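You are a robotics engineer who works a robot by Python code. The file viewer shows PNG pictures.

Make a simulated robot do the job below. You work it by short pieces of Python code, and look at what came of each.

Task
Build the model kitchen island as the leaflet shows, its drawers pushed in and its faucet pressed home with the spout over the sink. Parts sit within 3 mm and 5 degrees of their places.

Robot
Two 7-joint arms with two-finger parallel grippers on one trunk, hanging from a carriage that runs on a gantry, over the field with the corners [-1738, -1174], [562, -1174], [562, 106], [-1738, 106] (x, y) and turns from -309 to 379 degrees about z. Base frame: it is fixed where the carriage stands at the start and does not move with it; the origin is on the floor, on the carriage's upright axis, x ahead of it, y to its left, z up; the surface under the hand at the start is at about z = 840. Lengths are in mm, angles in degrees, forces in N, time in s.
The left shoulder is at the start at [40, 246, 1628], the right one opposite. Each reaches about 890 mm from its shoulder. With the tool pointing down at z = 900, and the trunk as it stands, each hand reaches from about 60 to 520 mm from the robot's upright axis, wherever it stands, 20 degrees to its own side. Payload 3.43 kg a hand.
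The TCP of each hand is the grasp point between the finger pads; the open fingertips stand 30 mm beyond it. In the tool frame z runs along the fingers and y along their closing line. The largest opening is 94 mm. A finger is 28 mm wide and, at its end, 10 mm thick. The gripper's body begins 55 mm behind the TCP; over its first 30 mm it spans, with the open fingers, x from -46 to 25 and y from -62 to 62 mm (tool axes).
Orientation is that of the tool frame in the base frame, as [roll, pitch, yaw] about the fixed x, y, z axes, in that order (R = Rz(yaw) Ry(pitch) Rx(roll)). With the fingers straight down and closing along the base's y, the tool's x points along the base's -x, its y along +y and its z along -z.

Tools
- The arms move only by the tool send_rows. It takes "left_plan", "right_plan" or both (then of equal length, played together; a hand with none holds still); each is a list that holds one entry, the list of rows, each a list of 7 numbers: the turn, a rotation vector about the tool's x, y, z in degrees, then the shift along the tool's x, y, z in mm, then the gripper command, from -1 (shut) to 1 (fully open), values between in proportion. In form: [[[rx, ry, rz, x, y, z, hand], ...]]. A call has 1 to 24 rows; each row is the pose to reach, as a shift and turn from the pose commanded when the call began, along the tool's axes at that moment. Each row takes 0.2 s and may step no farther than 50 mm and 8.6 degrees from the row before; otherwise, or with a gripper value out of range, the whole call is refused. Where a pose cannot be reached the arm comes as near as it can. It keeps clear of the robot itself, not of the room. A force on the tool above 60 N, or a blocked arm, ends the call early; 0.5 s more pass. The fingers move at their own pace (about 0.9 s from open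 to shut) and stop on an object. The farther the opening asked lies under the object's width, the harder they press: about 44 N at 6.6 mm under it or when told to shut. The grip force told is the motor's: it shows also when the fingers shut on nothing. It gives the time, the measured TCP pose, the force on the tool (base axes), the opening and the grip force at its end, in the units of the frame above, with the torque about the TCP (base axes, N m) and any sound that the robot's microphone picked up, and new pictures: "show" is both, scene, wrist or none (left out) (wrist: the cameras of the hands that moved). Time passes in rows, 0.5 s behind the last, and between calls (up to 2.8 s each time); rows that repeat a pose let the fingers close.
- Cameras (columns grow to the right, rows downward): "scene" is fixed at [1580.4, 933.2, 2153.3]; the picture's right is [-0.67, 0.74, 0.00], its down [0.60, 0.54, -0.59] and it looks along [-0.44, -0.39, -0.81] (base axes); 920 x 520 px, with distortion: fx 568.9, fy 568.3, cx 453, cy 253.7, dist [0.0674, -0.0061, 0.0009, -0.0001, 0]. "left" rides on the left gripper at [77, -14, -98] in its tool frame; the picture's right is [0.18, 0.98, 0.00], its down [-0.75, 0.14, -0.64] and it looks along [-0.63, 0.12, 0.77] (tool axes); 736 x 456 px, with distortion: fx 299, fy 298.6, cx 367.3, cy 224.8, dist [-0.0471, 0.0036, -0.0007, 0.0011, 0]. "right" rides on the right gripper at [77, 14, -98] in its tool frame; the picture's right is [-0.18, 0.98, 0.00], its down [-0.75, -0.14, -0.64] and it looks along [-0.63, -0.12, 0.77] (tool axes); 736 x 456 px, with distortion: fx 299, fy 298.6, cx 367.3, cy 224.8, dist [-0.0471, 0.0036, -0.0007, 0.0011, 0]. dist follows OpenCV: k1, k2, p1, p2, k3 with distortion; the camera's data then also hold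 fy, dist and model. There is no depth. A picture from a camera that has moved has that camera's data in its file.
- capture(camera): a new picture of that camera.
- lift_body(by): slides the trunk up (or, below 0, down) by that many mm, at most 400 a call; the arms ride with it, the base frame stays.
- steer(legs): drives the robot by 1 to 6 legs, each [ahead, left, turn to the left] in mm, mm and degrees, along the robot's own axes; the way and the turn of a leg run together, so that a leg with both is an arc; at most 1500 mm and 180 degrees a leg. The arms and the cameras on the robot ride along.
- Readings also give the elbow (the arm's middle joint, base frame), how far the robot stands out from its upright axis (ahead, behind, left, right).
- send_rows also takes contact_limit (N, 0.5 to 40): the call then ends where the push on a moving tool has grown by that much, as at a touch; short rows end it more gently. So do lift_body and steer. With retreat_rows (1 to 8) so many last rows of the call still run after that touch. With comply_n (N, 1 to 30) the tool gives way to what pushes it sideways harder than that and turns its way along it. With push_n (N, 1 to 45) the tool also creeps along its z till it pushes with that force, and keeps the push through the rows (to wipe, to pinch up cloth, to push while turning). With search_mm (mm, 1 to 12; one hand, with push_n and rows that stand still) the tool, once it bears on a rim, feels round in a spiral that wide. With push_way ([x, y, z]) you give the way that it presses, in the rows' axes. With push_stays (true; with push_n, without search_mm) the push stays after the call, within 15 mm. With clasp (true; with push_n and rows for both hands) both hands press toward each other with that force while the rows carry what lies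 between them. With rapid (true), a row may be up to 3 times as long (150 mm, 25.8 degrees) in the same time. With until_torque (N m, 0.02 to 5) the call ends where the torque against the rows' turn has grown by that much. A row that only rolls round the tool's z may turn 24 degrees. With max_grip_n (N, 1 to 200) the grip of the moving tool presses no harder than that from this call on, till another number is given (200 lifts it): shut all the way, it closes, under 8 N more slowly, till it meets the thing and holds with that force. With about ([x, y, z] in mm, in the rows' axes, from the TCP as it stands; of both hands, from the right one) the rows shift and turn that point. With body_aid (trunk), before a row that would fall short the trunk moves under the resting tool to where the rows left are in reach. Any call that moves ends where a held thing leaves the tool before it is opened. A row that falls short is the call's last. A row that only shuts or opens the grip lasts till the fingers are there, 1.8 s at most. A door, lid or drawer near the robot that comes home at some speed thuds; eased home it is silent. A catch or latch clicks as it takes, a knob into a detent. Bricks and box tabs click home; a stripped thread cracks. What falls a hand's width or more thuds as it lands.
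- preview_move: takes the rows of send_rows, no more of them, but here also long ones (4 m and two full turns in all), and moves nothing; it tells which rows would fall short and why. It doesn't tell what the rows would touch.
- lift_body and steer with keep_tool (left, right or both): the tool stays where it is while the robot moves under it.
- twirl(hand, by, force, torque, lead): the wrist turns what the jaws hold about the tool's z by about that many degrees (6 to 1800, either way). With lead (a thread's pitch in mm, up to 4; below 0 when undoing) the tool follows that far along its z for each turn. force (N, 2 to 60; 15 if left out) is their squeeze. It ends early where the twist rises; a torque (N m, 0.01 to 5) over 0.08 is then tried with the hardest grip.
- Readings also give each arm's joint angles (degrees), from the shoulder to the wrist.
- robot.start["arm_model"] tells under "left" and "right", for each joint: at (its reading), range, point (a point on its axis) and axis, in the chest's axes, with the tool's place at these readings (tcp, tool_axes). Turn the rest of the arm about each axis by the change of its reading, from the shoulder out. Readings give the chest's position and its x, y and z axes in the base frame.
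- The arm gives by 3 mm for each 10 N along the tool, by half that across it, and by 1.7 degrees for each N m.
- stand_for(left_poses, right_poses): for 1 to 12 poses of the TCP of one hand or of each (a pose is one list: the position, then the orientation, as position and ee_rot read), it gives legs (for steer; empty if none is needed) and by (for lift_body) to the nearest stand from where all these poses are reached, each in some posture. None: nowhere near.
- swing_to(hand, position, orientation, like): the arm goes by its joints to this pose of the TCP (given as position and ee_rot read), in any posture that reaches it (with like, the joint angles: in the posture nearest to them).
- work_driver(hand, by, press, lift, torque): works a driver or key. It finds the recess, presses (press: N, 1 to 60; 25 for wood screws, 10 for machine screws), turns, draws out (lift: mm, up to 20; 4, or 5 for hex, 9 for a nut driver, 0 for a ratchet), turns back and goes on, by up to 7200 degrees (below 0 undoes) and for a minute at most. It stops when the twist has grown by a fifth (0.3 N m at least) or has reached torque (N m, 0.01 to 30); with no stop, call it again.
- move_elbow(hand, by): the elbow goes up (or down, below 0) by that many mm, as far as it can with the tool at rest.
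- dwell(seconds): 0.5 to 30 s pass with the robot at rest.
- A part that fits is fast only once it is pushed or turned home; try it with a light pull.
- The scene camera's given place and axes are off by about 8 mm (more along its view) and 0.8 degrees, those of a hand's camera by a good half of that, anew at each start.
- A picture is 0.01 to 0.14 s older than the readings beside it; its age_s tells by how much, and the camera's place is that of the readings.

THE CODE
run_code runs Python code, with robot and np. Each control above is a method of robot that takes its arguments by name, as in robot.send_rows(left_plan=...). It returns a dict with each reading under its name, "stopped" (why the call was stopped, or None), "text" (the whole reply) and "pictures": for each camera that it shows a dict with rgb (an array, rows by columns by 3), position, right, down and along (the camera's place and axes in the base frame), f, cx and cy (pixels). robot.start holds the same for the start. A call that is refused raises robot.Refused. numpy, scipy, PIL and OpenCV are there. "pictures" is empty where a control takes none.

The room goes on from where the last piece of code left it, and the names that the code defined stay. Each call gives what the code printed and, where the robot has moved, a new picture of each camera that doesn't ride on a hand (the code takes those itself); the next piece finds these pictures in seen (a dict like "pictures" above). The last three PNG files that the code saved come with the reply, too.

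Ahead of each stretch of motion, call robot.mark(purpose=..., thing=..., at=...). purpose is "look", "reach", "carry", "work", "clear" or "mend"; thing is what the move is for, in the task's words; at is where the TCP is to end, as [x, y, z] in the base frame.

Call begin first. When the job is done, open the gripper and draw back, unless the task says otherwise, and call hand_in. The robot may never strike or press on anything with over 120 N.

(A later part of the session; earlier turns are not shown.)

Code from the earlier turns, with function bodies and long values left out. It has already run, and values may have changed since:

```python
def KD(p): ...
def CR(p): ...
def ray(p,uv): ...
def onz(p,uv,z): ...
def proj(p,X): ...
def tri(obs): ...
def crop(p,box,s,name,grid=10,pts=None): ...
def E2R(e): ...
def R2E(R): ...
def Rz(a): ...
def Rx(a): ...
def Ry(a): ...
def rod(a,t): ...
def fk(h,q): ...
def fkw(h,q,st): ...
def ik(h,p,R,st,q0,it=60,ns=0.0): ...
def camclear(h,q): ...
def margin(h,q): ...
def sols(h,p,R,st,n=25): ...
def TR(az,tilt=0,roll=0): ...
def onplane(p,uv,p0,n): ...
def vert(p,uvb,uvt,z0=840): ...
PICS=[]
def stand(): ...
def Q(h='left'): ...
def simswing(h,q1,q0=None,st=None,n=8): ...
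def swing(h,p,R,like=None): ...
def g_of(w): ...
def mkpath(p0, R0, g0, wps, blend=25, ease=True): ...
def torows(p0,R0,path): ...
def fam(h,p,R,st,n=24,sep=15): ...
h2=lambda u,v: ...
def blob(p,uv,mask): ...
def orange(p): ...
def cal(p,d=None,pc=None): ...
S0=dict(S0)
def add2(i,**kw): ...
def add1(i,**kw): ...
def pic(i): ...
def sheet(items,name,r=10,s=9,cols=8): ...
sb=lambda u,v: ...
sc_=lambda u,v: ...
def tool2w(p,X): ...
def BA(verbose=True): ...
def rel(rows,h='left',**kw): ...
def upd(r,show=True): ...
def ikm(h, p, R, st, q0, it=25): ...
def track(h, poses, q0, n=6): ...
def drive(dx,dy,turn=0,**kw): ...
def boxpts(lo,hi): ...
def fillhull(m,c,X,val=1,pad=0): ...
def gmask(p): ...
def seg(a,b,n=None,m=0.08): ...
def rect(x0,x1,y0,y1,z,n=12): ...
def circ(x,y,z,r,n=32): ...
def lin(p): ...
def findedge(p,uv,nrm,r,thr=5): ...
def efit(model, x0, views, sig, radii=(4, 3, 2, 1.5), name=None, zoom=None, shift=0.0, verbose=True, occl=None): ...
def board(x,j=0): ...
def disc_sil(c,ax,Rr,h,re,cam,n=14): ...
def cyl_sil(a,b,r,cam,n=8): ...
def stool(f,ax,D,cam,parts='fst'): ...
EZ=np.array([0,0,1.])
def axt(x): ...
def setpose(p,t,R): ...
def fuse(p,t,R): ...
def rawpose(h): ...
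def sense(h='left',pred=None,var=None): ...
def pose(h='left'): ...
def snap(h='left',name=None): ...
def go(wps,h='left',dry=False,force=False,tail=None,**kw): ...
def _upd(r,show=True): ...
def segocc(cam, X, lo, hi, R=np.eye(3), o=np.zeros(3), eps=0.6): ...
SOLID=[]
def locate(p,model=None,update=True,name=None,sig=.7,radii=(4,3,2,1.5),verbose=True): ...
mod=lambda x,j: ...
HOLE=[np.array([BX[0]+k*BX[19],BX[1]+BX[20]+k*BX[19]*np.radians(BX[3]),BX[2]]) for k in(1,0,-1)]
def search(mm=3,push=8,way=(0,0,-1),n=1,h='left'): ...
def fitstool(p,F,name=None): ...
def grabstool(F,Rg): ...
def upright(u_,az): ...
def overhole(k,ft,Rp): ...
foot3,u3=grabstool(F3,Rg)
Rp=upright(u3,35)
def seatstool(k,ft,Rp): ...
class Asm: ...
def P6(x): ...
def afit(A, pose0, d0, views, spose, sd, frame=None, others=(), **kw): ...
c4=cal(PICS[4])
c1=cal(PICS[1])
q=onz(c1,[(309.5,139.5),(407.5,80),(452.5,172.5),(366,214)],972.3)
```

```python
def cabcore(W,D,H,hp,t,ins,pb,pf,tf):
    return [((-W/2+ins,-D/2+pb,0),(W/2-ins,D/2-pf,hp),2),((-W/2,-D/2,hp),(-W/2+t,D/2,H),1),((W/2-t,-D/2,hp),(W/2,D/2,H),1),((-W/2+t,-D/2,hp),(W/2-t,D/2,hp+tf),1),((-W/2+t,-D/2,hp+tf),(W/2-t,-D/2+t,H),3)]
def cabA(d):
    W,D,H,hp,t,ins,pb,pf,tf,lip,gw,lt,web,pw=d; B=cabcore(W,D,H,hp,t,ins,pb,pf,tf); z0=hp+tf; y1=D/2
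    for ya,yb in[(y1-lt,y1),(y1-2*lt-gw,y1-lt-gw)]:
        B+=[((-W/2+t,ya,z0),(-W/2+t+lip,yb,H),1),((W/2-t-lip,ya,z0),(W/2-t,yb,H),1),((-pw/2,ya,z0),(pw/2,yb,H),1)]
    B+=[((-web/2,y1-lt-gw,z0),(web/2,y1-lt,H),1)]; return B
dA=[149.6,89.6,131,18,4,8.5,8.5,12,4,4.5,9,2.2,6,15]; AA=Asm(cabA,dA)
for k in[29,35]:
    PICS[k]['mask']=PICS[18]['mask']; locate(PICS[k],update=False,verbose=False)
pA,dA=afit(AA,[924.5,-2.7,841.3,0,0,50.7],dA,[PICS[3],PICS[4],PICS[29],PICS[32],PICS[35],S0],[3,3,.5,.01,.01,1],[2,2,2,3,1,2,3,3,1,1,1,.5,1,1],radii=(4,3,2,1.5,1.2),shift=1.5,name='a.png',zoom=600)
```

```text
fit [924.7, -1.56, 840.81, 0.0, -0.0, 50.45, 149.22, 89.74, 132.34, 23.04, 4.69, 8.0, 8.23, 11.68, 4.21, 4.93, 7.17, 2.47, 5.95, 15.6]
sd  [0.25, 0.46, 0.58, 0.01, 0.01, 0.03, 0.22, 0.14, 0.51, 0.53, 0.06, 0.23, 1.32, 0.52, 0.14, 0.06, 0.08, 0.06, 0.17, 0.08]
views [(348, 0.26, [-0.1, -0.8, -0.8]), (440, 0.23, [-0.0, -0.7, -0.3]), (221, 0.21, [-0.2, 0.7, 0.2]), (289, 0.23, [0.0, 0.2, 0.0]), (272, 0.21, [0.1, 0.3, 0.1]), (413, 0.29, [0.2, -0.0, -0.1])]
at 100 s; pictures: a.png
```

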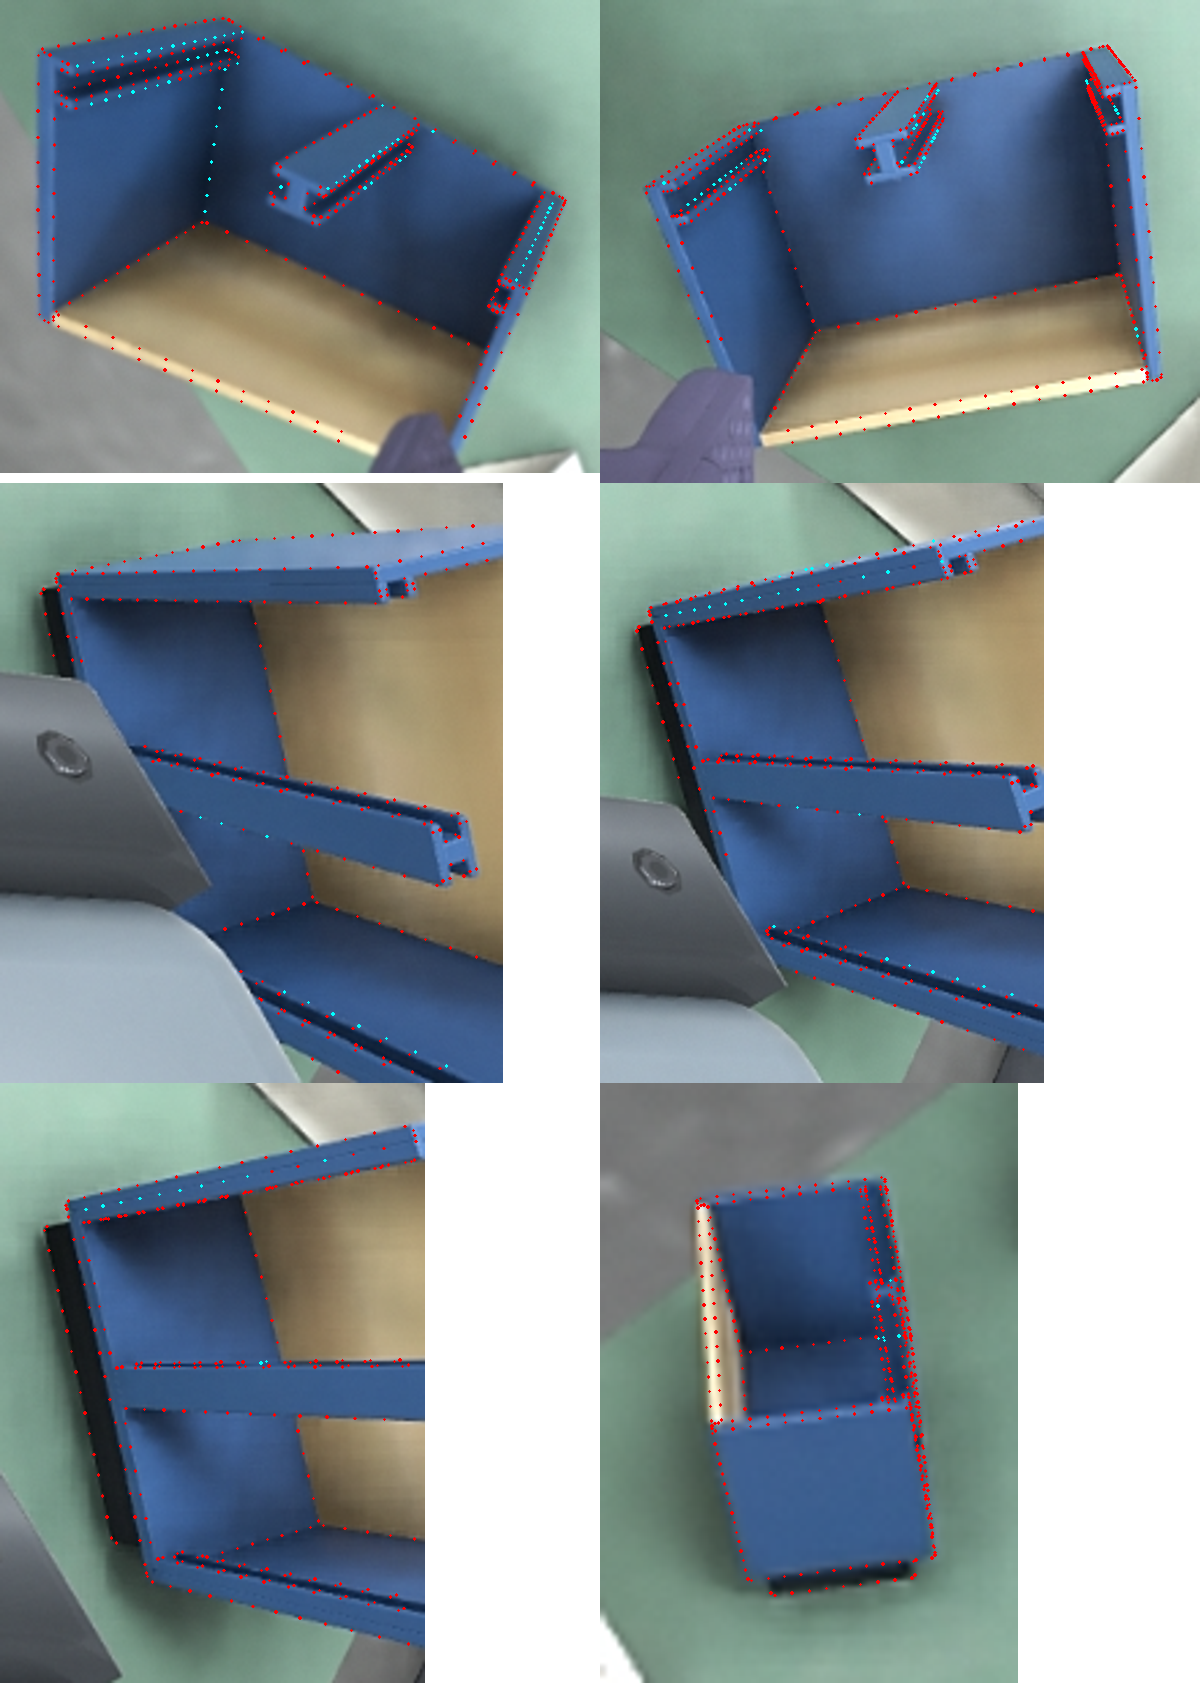

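```python
def cabB(d):
    W,D,H,hp,t,ins,pb,pf,tf,rw,rt,z1,ts=d; B=cabcore(W,D,H,hp,t,ins,pb,pf,tf)
    return B+[((-W/2+t,D/2-rw,H-rt),(W/2-t,D/2,H),1),((-W/2+t,-D/2+t,z1-ts),(W/2-t,D/2,z1),1)]
def cabC(d):
    W,D,H,hp,t,ins,pb,pf,tf,rw,rt,z1,ts,z2=d; return cabB(d[:13])+[((-W/2+t,-D/2+t,z2-ts),(W/2-t,D/2,z2),1)]
cS=cal(S0); q=onz(cS,[(403,131.2),(432.3,130.6),(432.5,156.2),(401.3,156.8)],973); print(q,np.linalg.norm(np.diff(q,axis=0),axis=1)); yawB=np.degrees(np.arctan2(*(q[2]-q[1]+q[3]-q[0])[[1,0]])); print(yawB,q.mean(0))
dB=[109.2,89.7,132.3,23,4.5,8,8,12,4.2,6,4,66,3]; AB=Asm(cabB,dB)
pB,dB=afit(AB,[*q.mean(0)[:2],841,0,0,yawB],dB,[S0],[3,3,.3,.01,.01,2],[1,.2,.2,.3,.2,.3,.3,.3,.1,1,1,1,.1],radii=(2,1.5,1.2),name='a.png',zoom=600)
dC=[89.2,89.7,132.3,23,4.5,8,8,12,4.2,6,4,68,3,101]; AC=Asm(cabC,dC)
pC,dC=afit(AC,[429.2,35.5,841,0,0,110],dC,[PICS[0],PICS[1],S0],[3,3,.3,.01,.01,2],[1,.2,.2,.3,.2,.3,.3,.3,.1,1,1,4,.5,4],radii=(4,3,2,1.5,1.2),shift=1.5,name='b.png',zoom=700)
def gpose(pp,d,depth,side=0):
    o,R=P6(pp); return o+R@np.array([0,-d[1]/2+2.25,d[2]-depth]),TR(pp[5]+side)
for side in [0,180]:
  for stn in [(200,100,-60,1520),(300,100,-40,1520)]:
    for nm,p_,R_ in [('A',*gpose(pA,dA,10,side)),('B',*gpose(pB,dB,10,side)),('pA',np.array([842,338,970.]),TR(side)),('pB',np.array([712,338,970.]),TR(side)),('pC',np.array([963,338,990.]),TR(side))]:
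        f=[s for s in fam('left',p_,R_,stn,10)]
        print(side,stn,nm,*[(round(s[0]),s[1].round().tolist()) for s in f[:2]])
```

```text
[[676.1 -81.5 973. ]
 [614.8 -15.2 973. ]
 [697.   61.5 973. ]
 [759.7  -6.7 973. ]] [ 90.3 112.4  92.6]
42.41359480304565 [686.9 -10.5 973. ]
fit [687.04, -9.7, 841.0, -0.0, -0.0, 43.23, 108.42, 91.04, 132.28, 23.08, 4.59, 7.97, 7.9, 12.21, 4.2, 5.99, 4.08, 65.64, 3.0]
sd  [0.36, 0.38, 0.3, 0.01, 0.01, 0.17, 0.7, 0.3, 0.19, 0.3, 0.2, 0.29, 0.31, 0.41, 0.1, 0.33, 1.0, 0.73, 0.1]
views [(325, 0.22, [0.0, 0.0, -0.0])]
fit [429.17, 35.89, 840.38, 0.0, -0.0, 110.22, 89.34, 89.33, 132.34, 22.95, 4.66, 7.93, 7.8, 11.93, -1.28, 4.63, 8.0, 62.06, 2.44, 100.02]
sd  [0.4, 0.46, 0.56, 0.01, 0.01, 0.06, 0.22, 0.23, 0.19, 0.25, 0.08, 0.25, 0.37, 0.27, 0.66, 0.13, 0.39, 0.49, 0.47, 0.31]
views [(198, 0.26, [-0.2, 1.3, -0.1]), (257, 0.26, [-0.0, -0.3, -0.4]), (294, 0.2, [0.3, -0.1, -0.2])]
0 (200, 100, -60, 1520) A (38, [29.0, 23.0, 30.0, 41.0, -15.0, -77.0, -93.0]) (27, [33.0, 32.0, 17.0, 29.0, -42.0, -66.0, -63.0])
0 (200, 100, -60, 1520) B (33, [57.0, 59.0, -100.0, 91.0, -51.0, -17.0, 41.0]) (23, [35.0, 58.0, -68.0, 89.0, -61.0, -25.0, 32.0])
0 (200, 100, -60, 1520) pA (55, [16.0, 92.0, -91.0, 83.0, -15.0, 9.0, -32.0]) (44, [-22.0, 93.0, -55.0, 83.0, -13.0, 9.0, -30.0])
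0 (200, 100, -60, 1520) pB (40, [6.0, 96.0, -94.0, 104.0, -2.0, -9.0, -30.0]) (14, [-51.0, 24.0, 47.0, 98.0, -70.0, -38.0, -81.0])
0 (200, 100, -60, 1520) pC (43, [39.0, 82.0, -104.0, 53.0, -28.0, 27.0, -42.0]) (34, [-5.0, 77.0, -36.0, 46.0, -50.0, 16.0, -65.0])
0 (300, 100, -40, 1520) A (36, [36.0, 13.0, -2.0, 41.0, -41.0, -73.0, -56.0]) (31, [42.0, 16.0, -14.0, 33.0, -53.0, -63.0, -40.0])
0 (300, 100, -40, 1520) B (23, [-0.0, -0.0, -6.0, 91.0, -37.0, -91.0, -54.0]) (22, [3.0, -1.0, -23.0, 88.0, 56.0, -90.0, -129.0])
0 (300, 100, -40, 1520) pA (40, [6.0, 80.0, -53.0, 94.0, -44.0, -13.0, -46.0]) (38, [55.0, 82.0, -109.0, 95.0, -37.0, -9.0, -40.0])
0 (300, 100, -40, 1520) pB (30, [-15.0, 86.0, -49.0, 114.0, -29.0, -26.0, -40.0]) (30, [29.0, 87.0, -95.0, 114.0, -27.0, -25.0, -38.0])
0 (300, 100, -40, 1520) pC (30, [39.0, 73.0, -74.0, 69.0, -54.0, -2.0, -56.0]) (26, [16.0, 13.0, 40.0, 69.0, 57.0, -89.0, 122.0])
180 (200, 100, -60, 1520) A (38, [31.0, 19.0, 33.0, 41.0, 14.0, -77.0, 59.0]) (38, [29.0, 21.0, 32.0, 42.0, -5.0, -77.0, 78.0])
180 (200, 100, -60, 1520) B (23, [-2.0, 0.0, 12.0, 92.0, 46.0, -91.0, 46.0]) (9, [12.0, 46.0, -27.0, 86.0, -75.0, -42.0, -161.0])
180 (200, 100, -60, 1520) pA (24, [1.0, 7.0, 82.0, 83.0, -8.0, -91.0, -13.0]) (15, [52.0, 31.0, 124.0, 73.0, 69.0, -27.0, -138.0])
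180 (200, 100, -60, 1520) pB (19, [-29.0, 96.0, -62.0, 104.0, 1.0, -9.0, 153.0]) (13, [-51.0, 24.0, 47.0, 98.0, -71.0, -38.0, 99.0])
180 (200, 100, -60, 1520) pC (41, [2.0, 79.0, -52.0, 49.0, -43.0, 21.0, 123.0]) (37, [29.0, 82.0, -91.0, 52.0, -31.0, 26.0, 135.0])
180 (300, 100, -40, 1520) A (36, [37.0, 13.0, -4.0, 39.0, -44.0, -71.0, 128.0]) (25, [32.0, 2.0, 8.0, 48.0, 14.0, -80.0, 69.0])
180 (300, 100, -40, 1520) B (24, [-2.0, 1.0, -13.0, 93.0, 1.0, -91.0, 96.0]) (14, [47.0, 31.0, -81.0, 84.0, -70.0, -34.0, -143.0])
180 (300, 100, -40, 1520) pA (37, [13.0, 81.0, -61.0, 94.0, -43.0, -12.0, 135.0]) (28, [-21.0, 70.0, -13.0, 93.0, -56.0, -20.0, 125.0])
180 (300, 100, -40, 1520) pB (30, [-9.0, 86.0, -55.0, 114.0, -29.0, -25.0, 141.0]) (17, [-45.0, 39.0, 20.0, 110.0, -67.0, -44.0, 112.0])
180 (300, 100, -40, 1520) pC (26, [11.0, 18.0, 54.0, 68.0, -57.0, -89.0, 41.0]) (26, [16.0, 13.0, 40.0, 69.0, 56.0, -89.0, -58.0])
at 100 s; pictures: a.png, b.png
```

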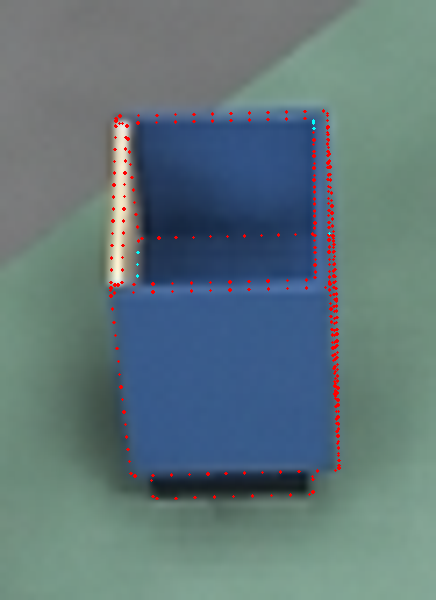

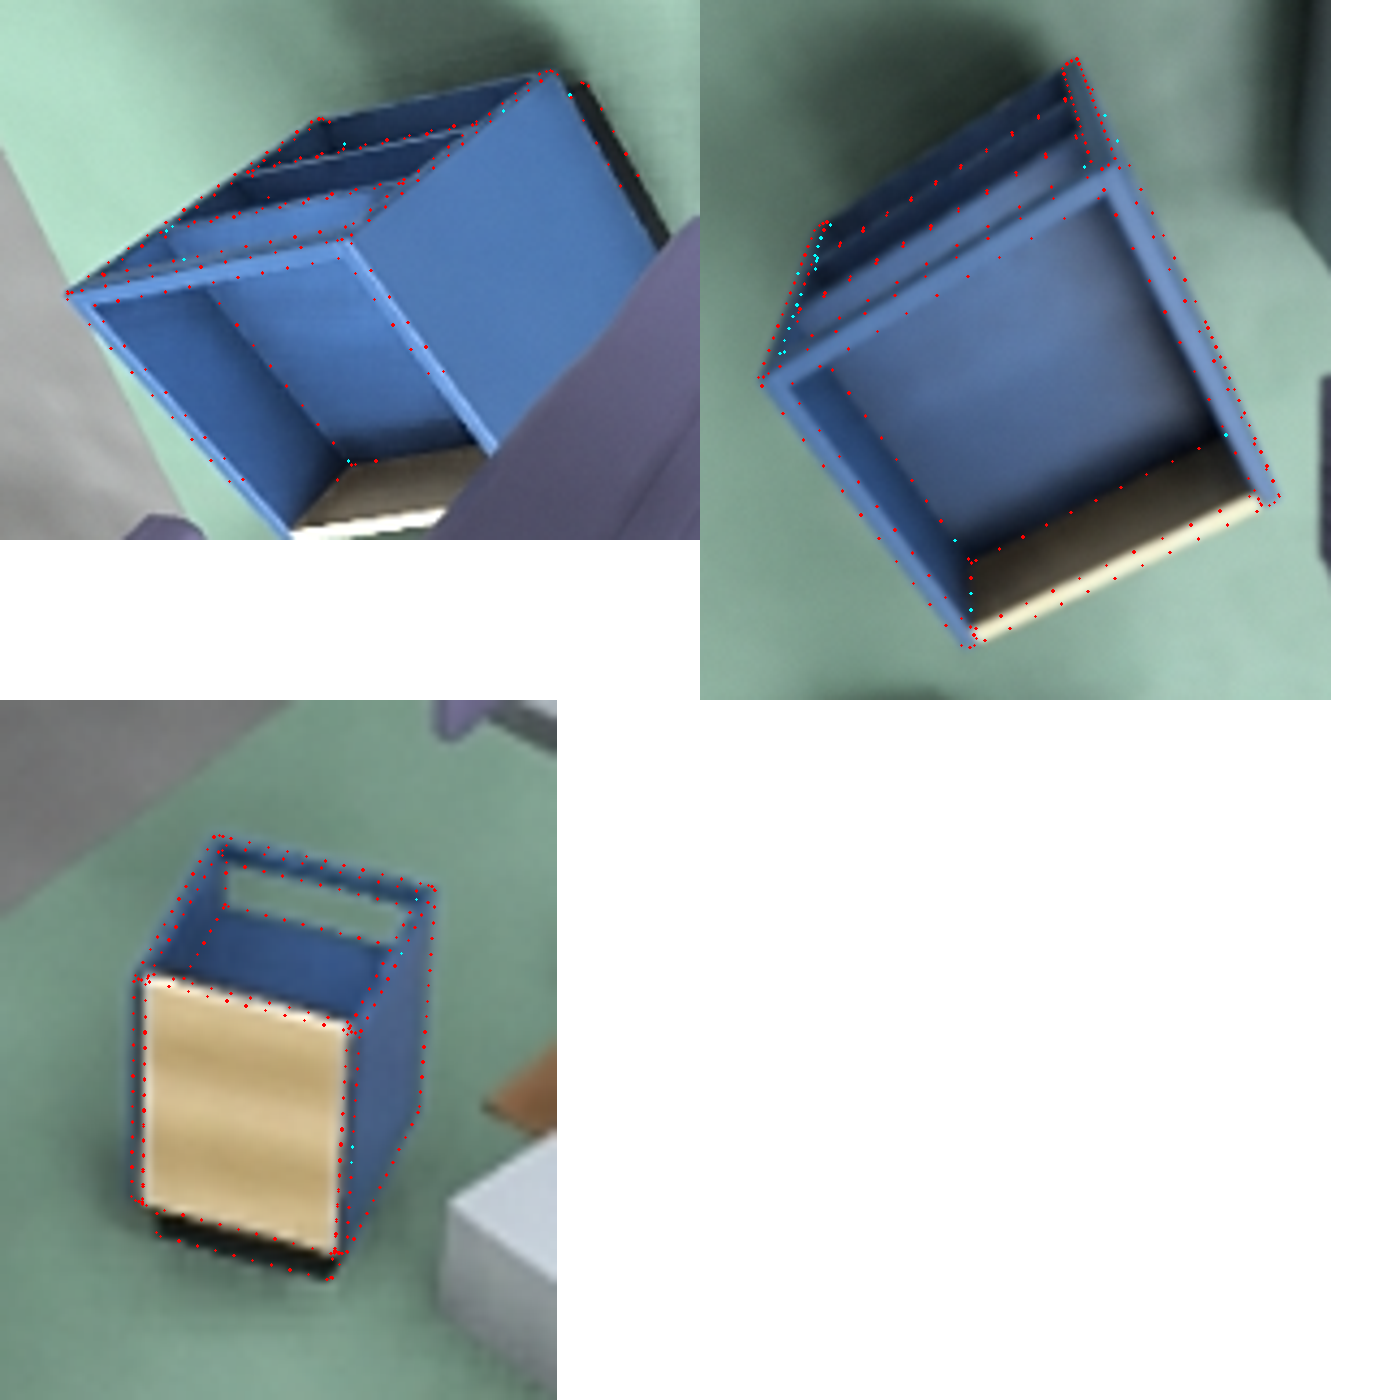

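```python
t,R=pose(); SOLID.append(((702,254,848),(743,295,944)))
robot.mark(purpose='clear',thing='stool 3',at=[665,215,1000])
go([dict(p=t,g=g_of(30),n=2),dict(p=t-65*R[:,2],v=30),dict(p=[662,212,985],R=TR(45,40))])
p=snap('left','a.png'); locate(p)
c=cal(p); x=efit(lambda x,j:disc_sil(x[:3],EZ,20,5.5,2.5,c['position'],20),[722.8,274,938],[p],[2,2,2],radii=(5,3,2,1.5)); print('stool 3',x-[0,0,89.9]-HOLE[2])
GA,RA=gpose(pA,dA,10,180)
robot.mark(purpose='reach',thing='sink cabinet',at=list(GA))
upd(robot.lift_body(by=185))
s=stand(); drive(250-s[0],0,0)
t,R=pose(); snap('left','b.png')
wps=[dict(p=t*.55+.45*(GA+[0,0,150]),R=TR(135,15),w=8.2),dict(p=GA+[0,0,75],R=RA,w=8.2)]
go(wps,dry=True);
```

```text
t 102.2 stopped: None | L [660.2, 209.6, 983.2] [179.6, -39.8, 45.2] F [0.7, 0.7, 0.3] w 30.4 0.0 q [-22.2, 31.6, 34.8, 108.8, -8.7, -98.1, -91.3] elb [298.7, 359.0, 1080.2]
   est [660.7 210.3 983.7] err [-1.3 -1.7 -1.3] [-0.4 -0.1 -0.1] T [-0.01, 0.0, 0.02]
pic 38 left
fit [-0.23, 0.54, -0.38, -0.01, 0.01, -0.01]
sd  [0.19, 0.24, 0.41, 0.06, 0.06, 0.05]
views [(85, 0.07, [-0.0, 0.0, -0.0])]
fit [721.09, 272.68, 938.8]
sd  [0.2, 0.16, 0.41]
views [(40, 0.17, [-0.0, -0.0, 0.0])]
stool 3 [-1.7 -1.4 -6.8]
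t 105.0 stopped: None | L [658.5, 209.6, 1168.5] [179.6, -39.8, 45.2] F [0.1, -0.3, 0.1] w 30.4 0.0 q [-22.4, 31.7, 34.5, 108.8, -7.9, -98.0, -91.6] elb [299.8, 358.2, 1266.1]
t 107.3 stopped: None | L [964.1, 211.6, 1168.2] [179.7, -39.9, 45.3] F [0.4, -0.7, -0.9] w 30.4 0.1 q [-22.3, 31.7, 34.6, 108.9, -7.9, -98.1, -91.7] elb [604.7, 358.8, 1262.4]
   stand [ 248.2  103.3  -59.7 1533. ]
pic 39 left
rows 25 PREVIEW: left hand would fall short: row 7, 8, 9, 10, 11, 12, 13, 14, 15, 16, 17, 18, 19, 20, 21, 22, 23 (row 7: joint 6 at its end (1 is at the shoulder); short by 9.0 mm and 8.0 degrees; another posture of the arm reaches the last pose; with body_aid the robot looks for a place from which the rows are in reach)
at 107 s; pictures: scene, a.png, b.png
```

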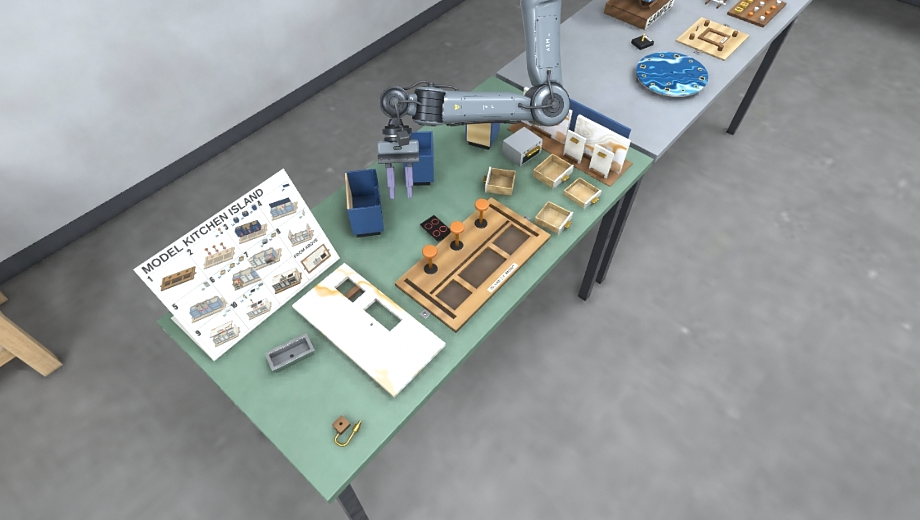

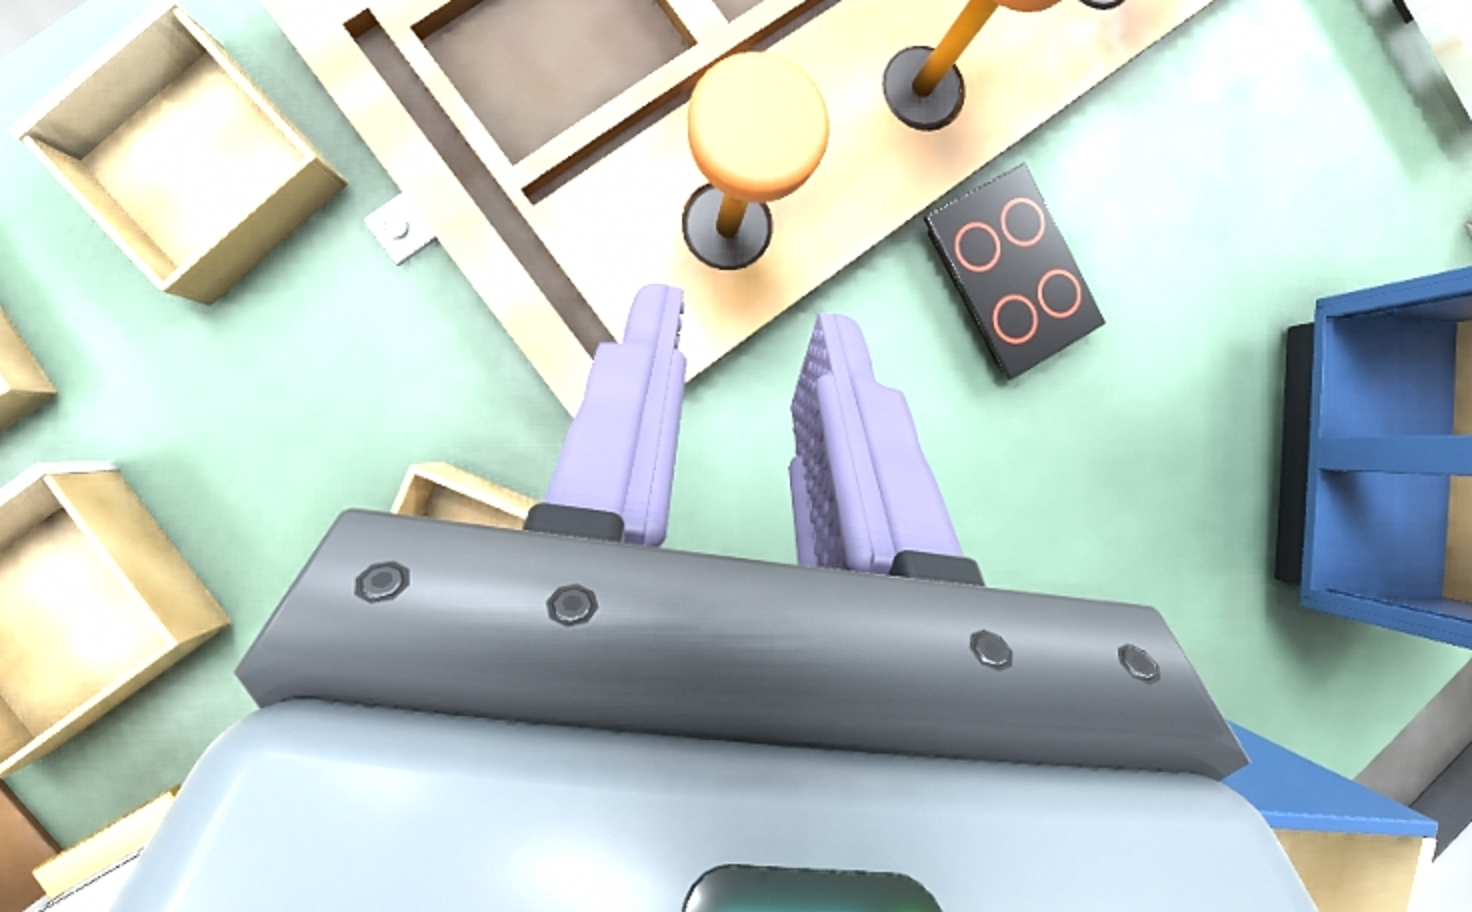

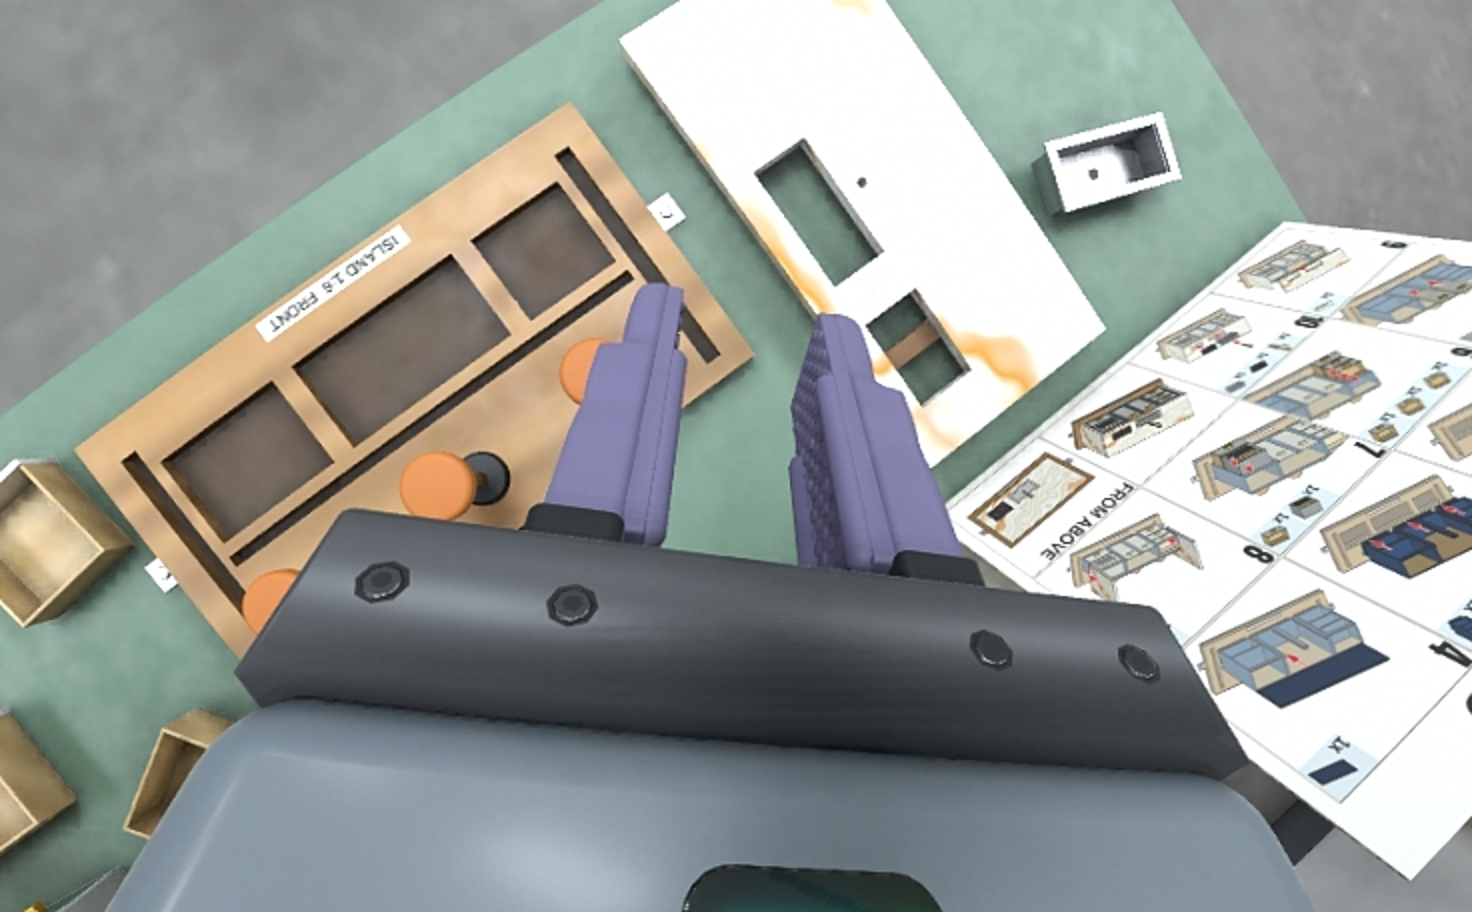

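```python
pre=GA+[0,0,85]
q1,e=ikm('left',pre,RA,stand(),[25,15,35,55,0,-80,70]); print(q1,e); simswing('left',q1)
```

```text
[ 21.   13.9  25.7  69.7  30.4 -95.3  51. ] 0.0005137405512432308
0.0 tcp [ 964.4  213.  1168.5] z [0.46, 0.45, -0.77] elb [ 606.1  361.5 1265.1] cc 130
0.12 tcp [ 971.   199.9 1146.6] z [0.39, 0.41, -0.82] elb [ 608.3  335.2 1251.3] cc 116
0.25 tcp [ 975.4  181.5 1124.8] z [0.33, 0.37, -0.87] elb [ 611.3  307.  1240.1] cc 102
0.38 tcp [ 977.7  157.8 1104.3] z [0.27, 0.31, -0.91] elb [ 614.8  277.3 1231.7] cc 91
0.5 tcp [ 978.   128.8 1085.7] z [0.21, 0.25, -0.95] elb [ 618.8  246.4 1226.5] cc 84
0.62 tcp [ 976.1   95.1 1070.1] z [0.15, 0.19, -0.97] elb [ 623.   214.5 1224.5] cc 84
0.75 tcp [ 972.1   57.  1058.3] z [0.1, 0.12, -0.99] elb [ 627.2  182.2 1226. ] cc 91
0.88 tcp [ 966.    15.5 1050.8] z [0.05, 0.06, -1.0] elb [ 631.3  149.7 1230.9] cc 102
1.0 tcp [ 957.6  -28.7 1048.2] z [0.0, 0.0, -1.0] elb [ 635.   117.4 1239.2] cc 116
at 107 s; pictures: none, as the robot has not moved
```

```python
swing('left',pre,RA,q1)
p=snap('left','l.png')
pA2,_=afit(AA,pA,dA,[p],[3,3,1,.01,.01,1],.001,name='a.png',zoom=900)
```

```text
t 110.6 stopped: None | L [957.8, -28.3, 1047.7] [180.0, 0.0, -129.4] F [-0.6, -0.1, -0.2] w 30.4 0.0 q [21.1, 14.0, 25.6, 69.5, 30.8, -95.4, 50.8] elb [632.1, 117.7, 1240.5]
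pic 40 left
fit [925.47, -3.04, 841.52, -0.21, -0.0, 50.4, 149.22, 89.74, 132.34, 23.04, 4.69, 8.0, 8.23, 11.68, 4.21, 4.93, 7.17, 2.47, 5.95, 15.6]
sd  [0.06, 0.06, 0.15, 0.05, 0.01, 0.04, 0.0, 0.0, 0.0, 0.0, 0.0, 0.0, 0.0, 0.0, 0.0, 0.0, 0.0, 0.0, 0.0, 0.0]
views [(314, 0.28, [0.0, -0.0, 0.0])]
at 111 s; pictures: scene, l.png, a.png
```

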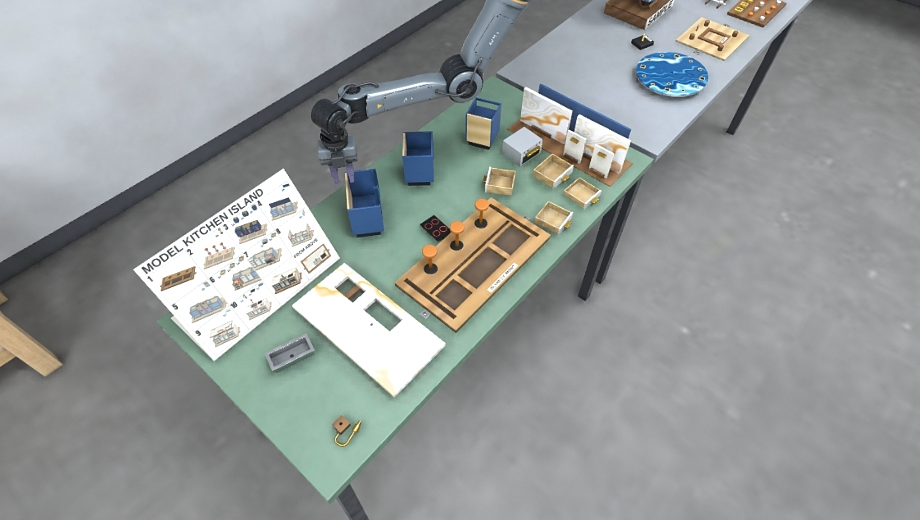

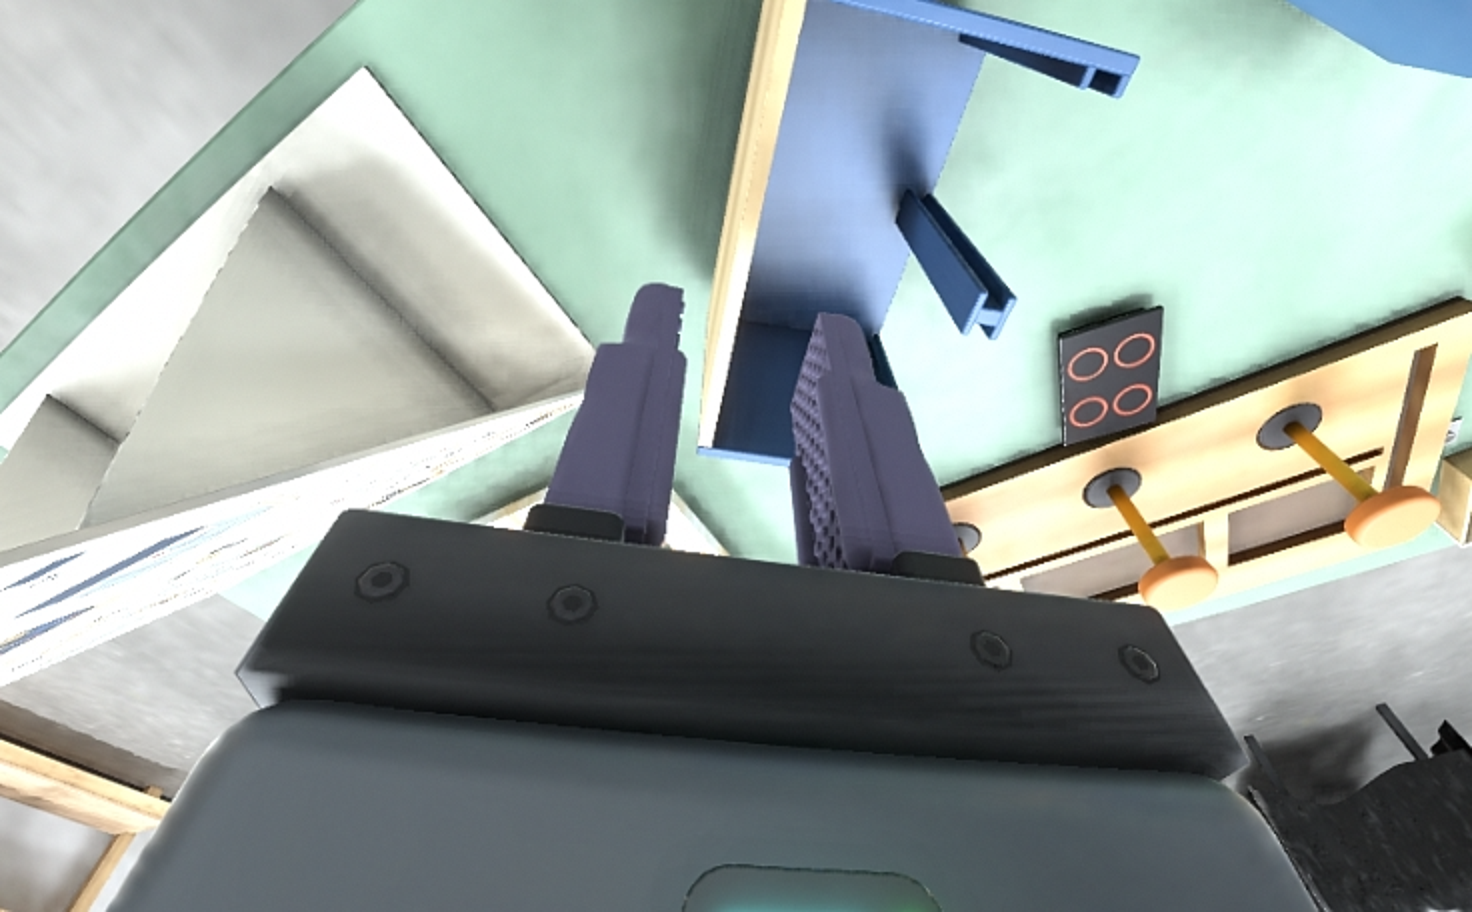

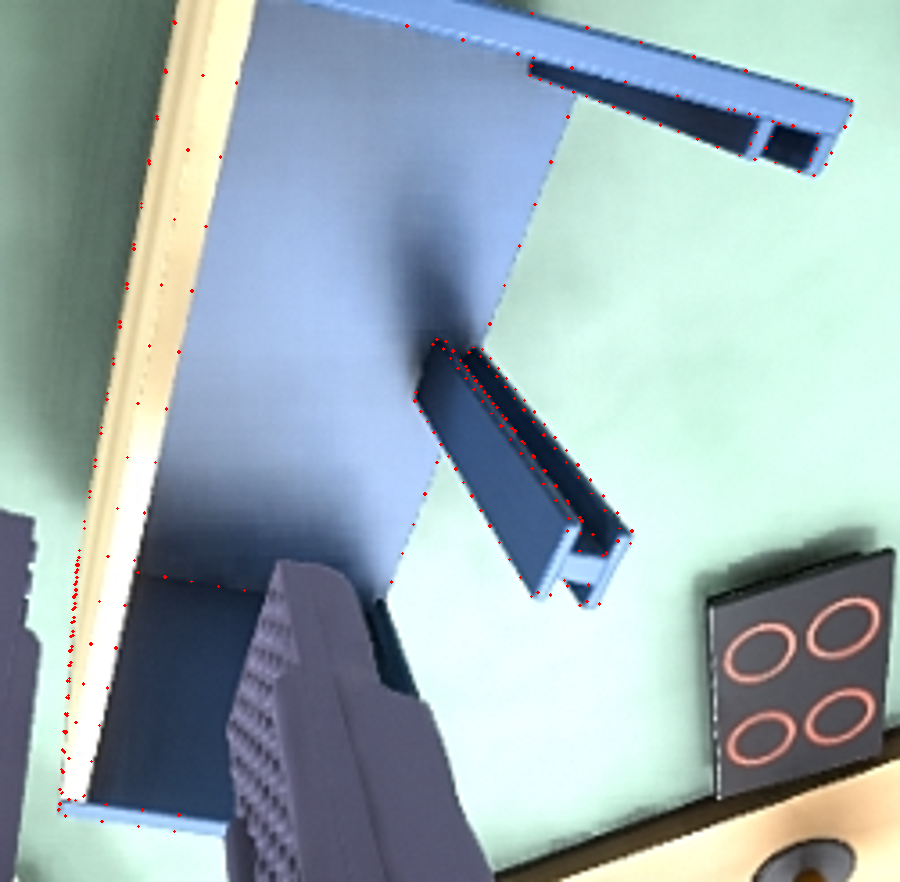

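```python
pA2[3:5]=0; GA,RA=gpose(pA2,dA,10,180)
go([dict(p=GA+[0,0,45],R=RA,v=30),dict(p=GA,v=20)])
rel([[0,0,0,0,0,0,-1]],max_grip_n=200)
p=snap('left','l.png')
pA3,_=afit(AA,pA2,dA,[p],[3,3,1,.3,.3,1],.001,name='a.png',zoom=900)
```

```text
t 112.3 stopped: None | L [958.0, -28.1, 964.6] [179.9, 0.0, -129.5] F [1.2, 0.2, -0.3] w 30.4 0.0 q [25.4, 11.4, 32.9, 52.9, 26.3, -79.2, 49.9] elb [637.4, 91.5, 1249.1]
   est [958.4 -29.1 964. ] err [0.1 1.1 0.1] [0.1 0.1 0.1] T [0.0, -0.02, -0.02]
t 113.0 stopped: None | L [957.9, -28.0, 964.6] [-180.0, 0.0, -129.5] F [-0.5, -0.1, -0.3] w 9.0 44.4 q [25.4, 11.4, 33.0, 53.0, 26.3, -79.2, 49.9] elb [637.4, 91.5, 1249.1]
    left_mean force : [-0.14, -0.08, -0.13]
   T [0.01, -0.08, 0.01]
pic 41 left
fit [925.44, -1.85, 840.51, 0.16, 0.0, 50.52, 149.22, 89.74, 132.34, 23.04, 4.69, 8.0, 8.23, 11.68, 4.21, 4.93, 7.17, 2.47, 5.95, 15.6]
sd  [0.07, 0.09, 0.08, 0.05, 0.04, 0.03, 0.0, 0.0, 0.0, 0.0, 0.0, 0.0, 0.0, 0.0, 0.0, 0.0, 0.0, 0.0, 0.0, 0.0]
views [(231, 0.31, [-0.0, 0.0, -0.0])]
at 113 s; pictures: scene, l.png, a.png
```

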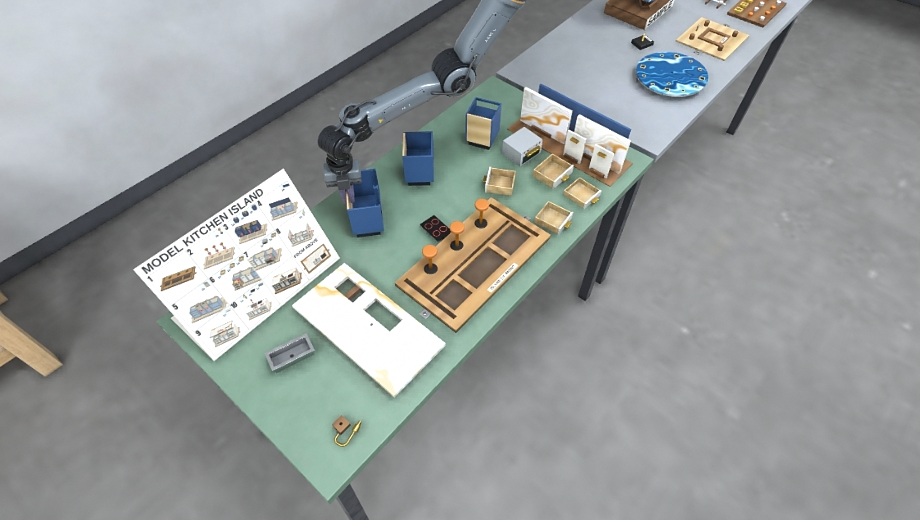

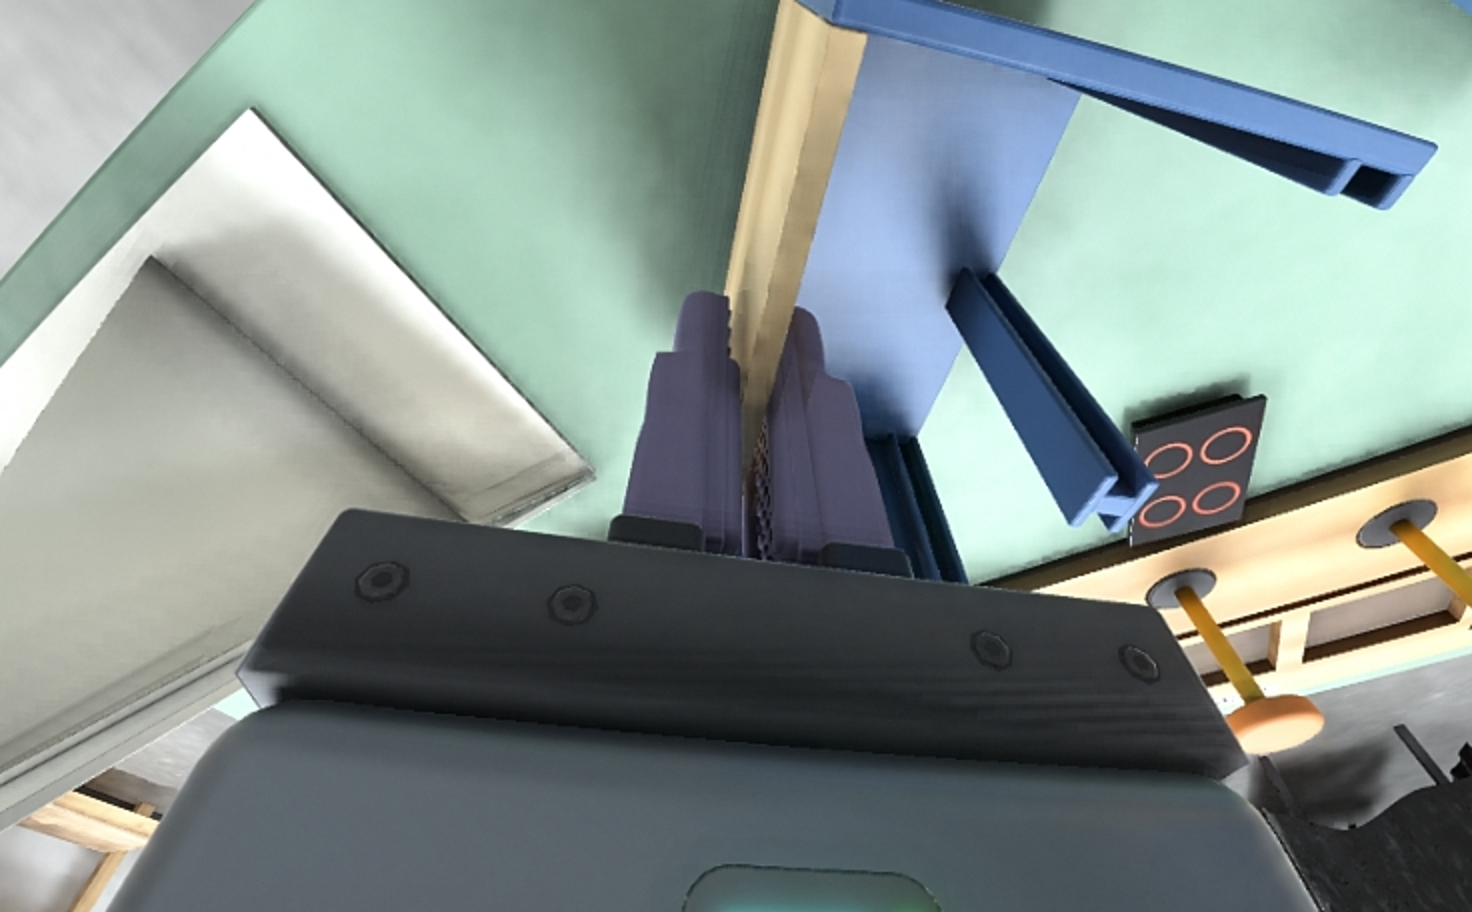

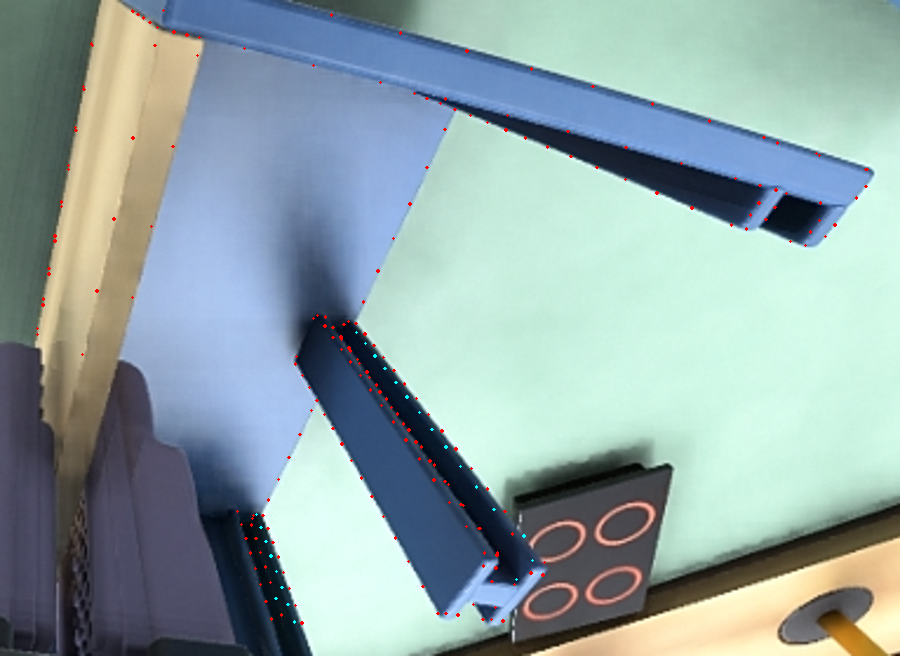

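```python
t,R=pose(); o,Rc=P6(pA3); print('wall centre in tool',R.T@(o+Rc@np.array([0,-dA[1]/2+dA[4]/2,dA[2]])-t))
crop(PICS[41],(320,120,450,290),9,'a.png',10)
crop(PICS[9],(310,130,450,300),9,'b.png',10)
```

```text
wall centre in tool [ 0.3 -0.4 -8.7]
at 113 s; pictures: a.png, b.png
```

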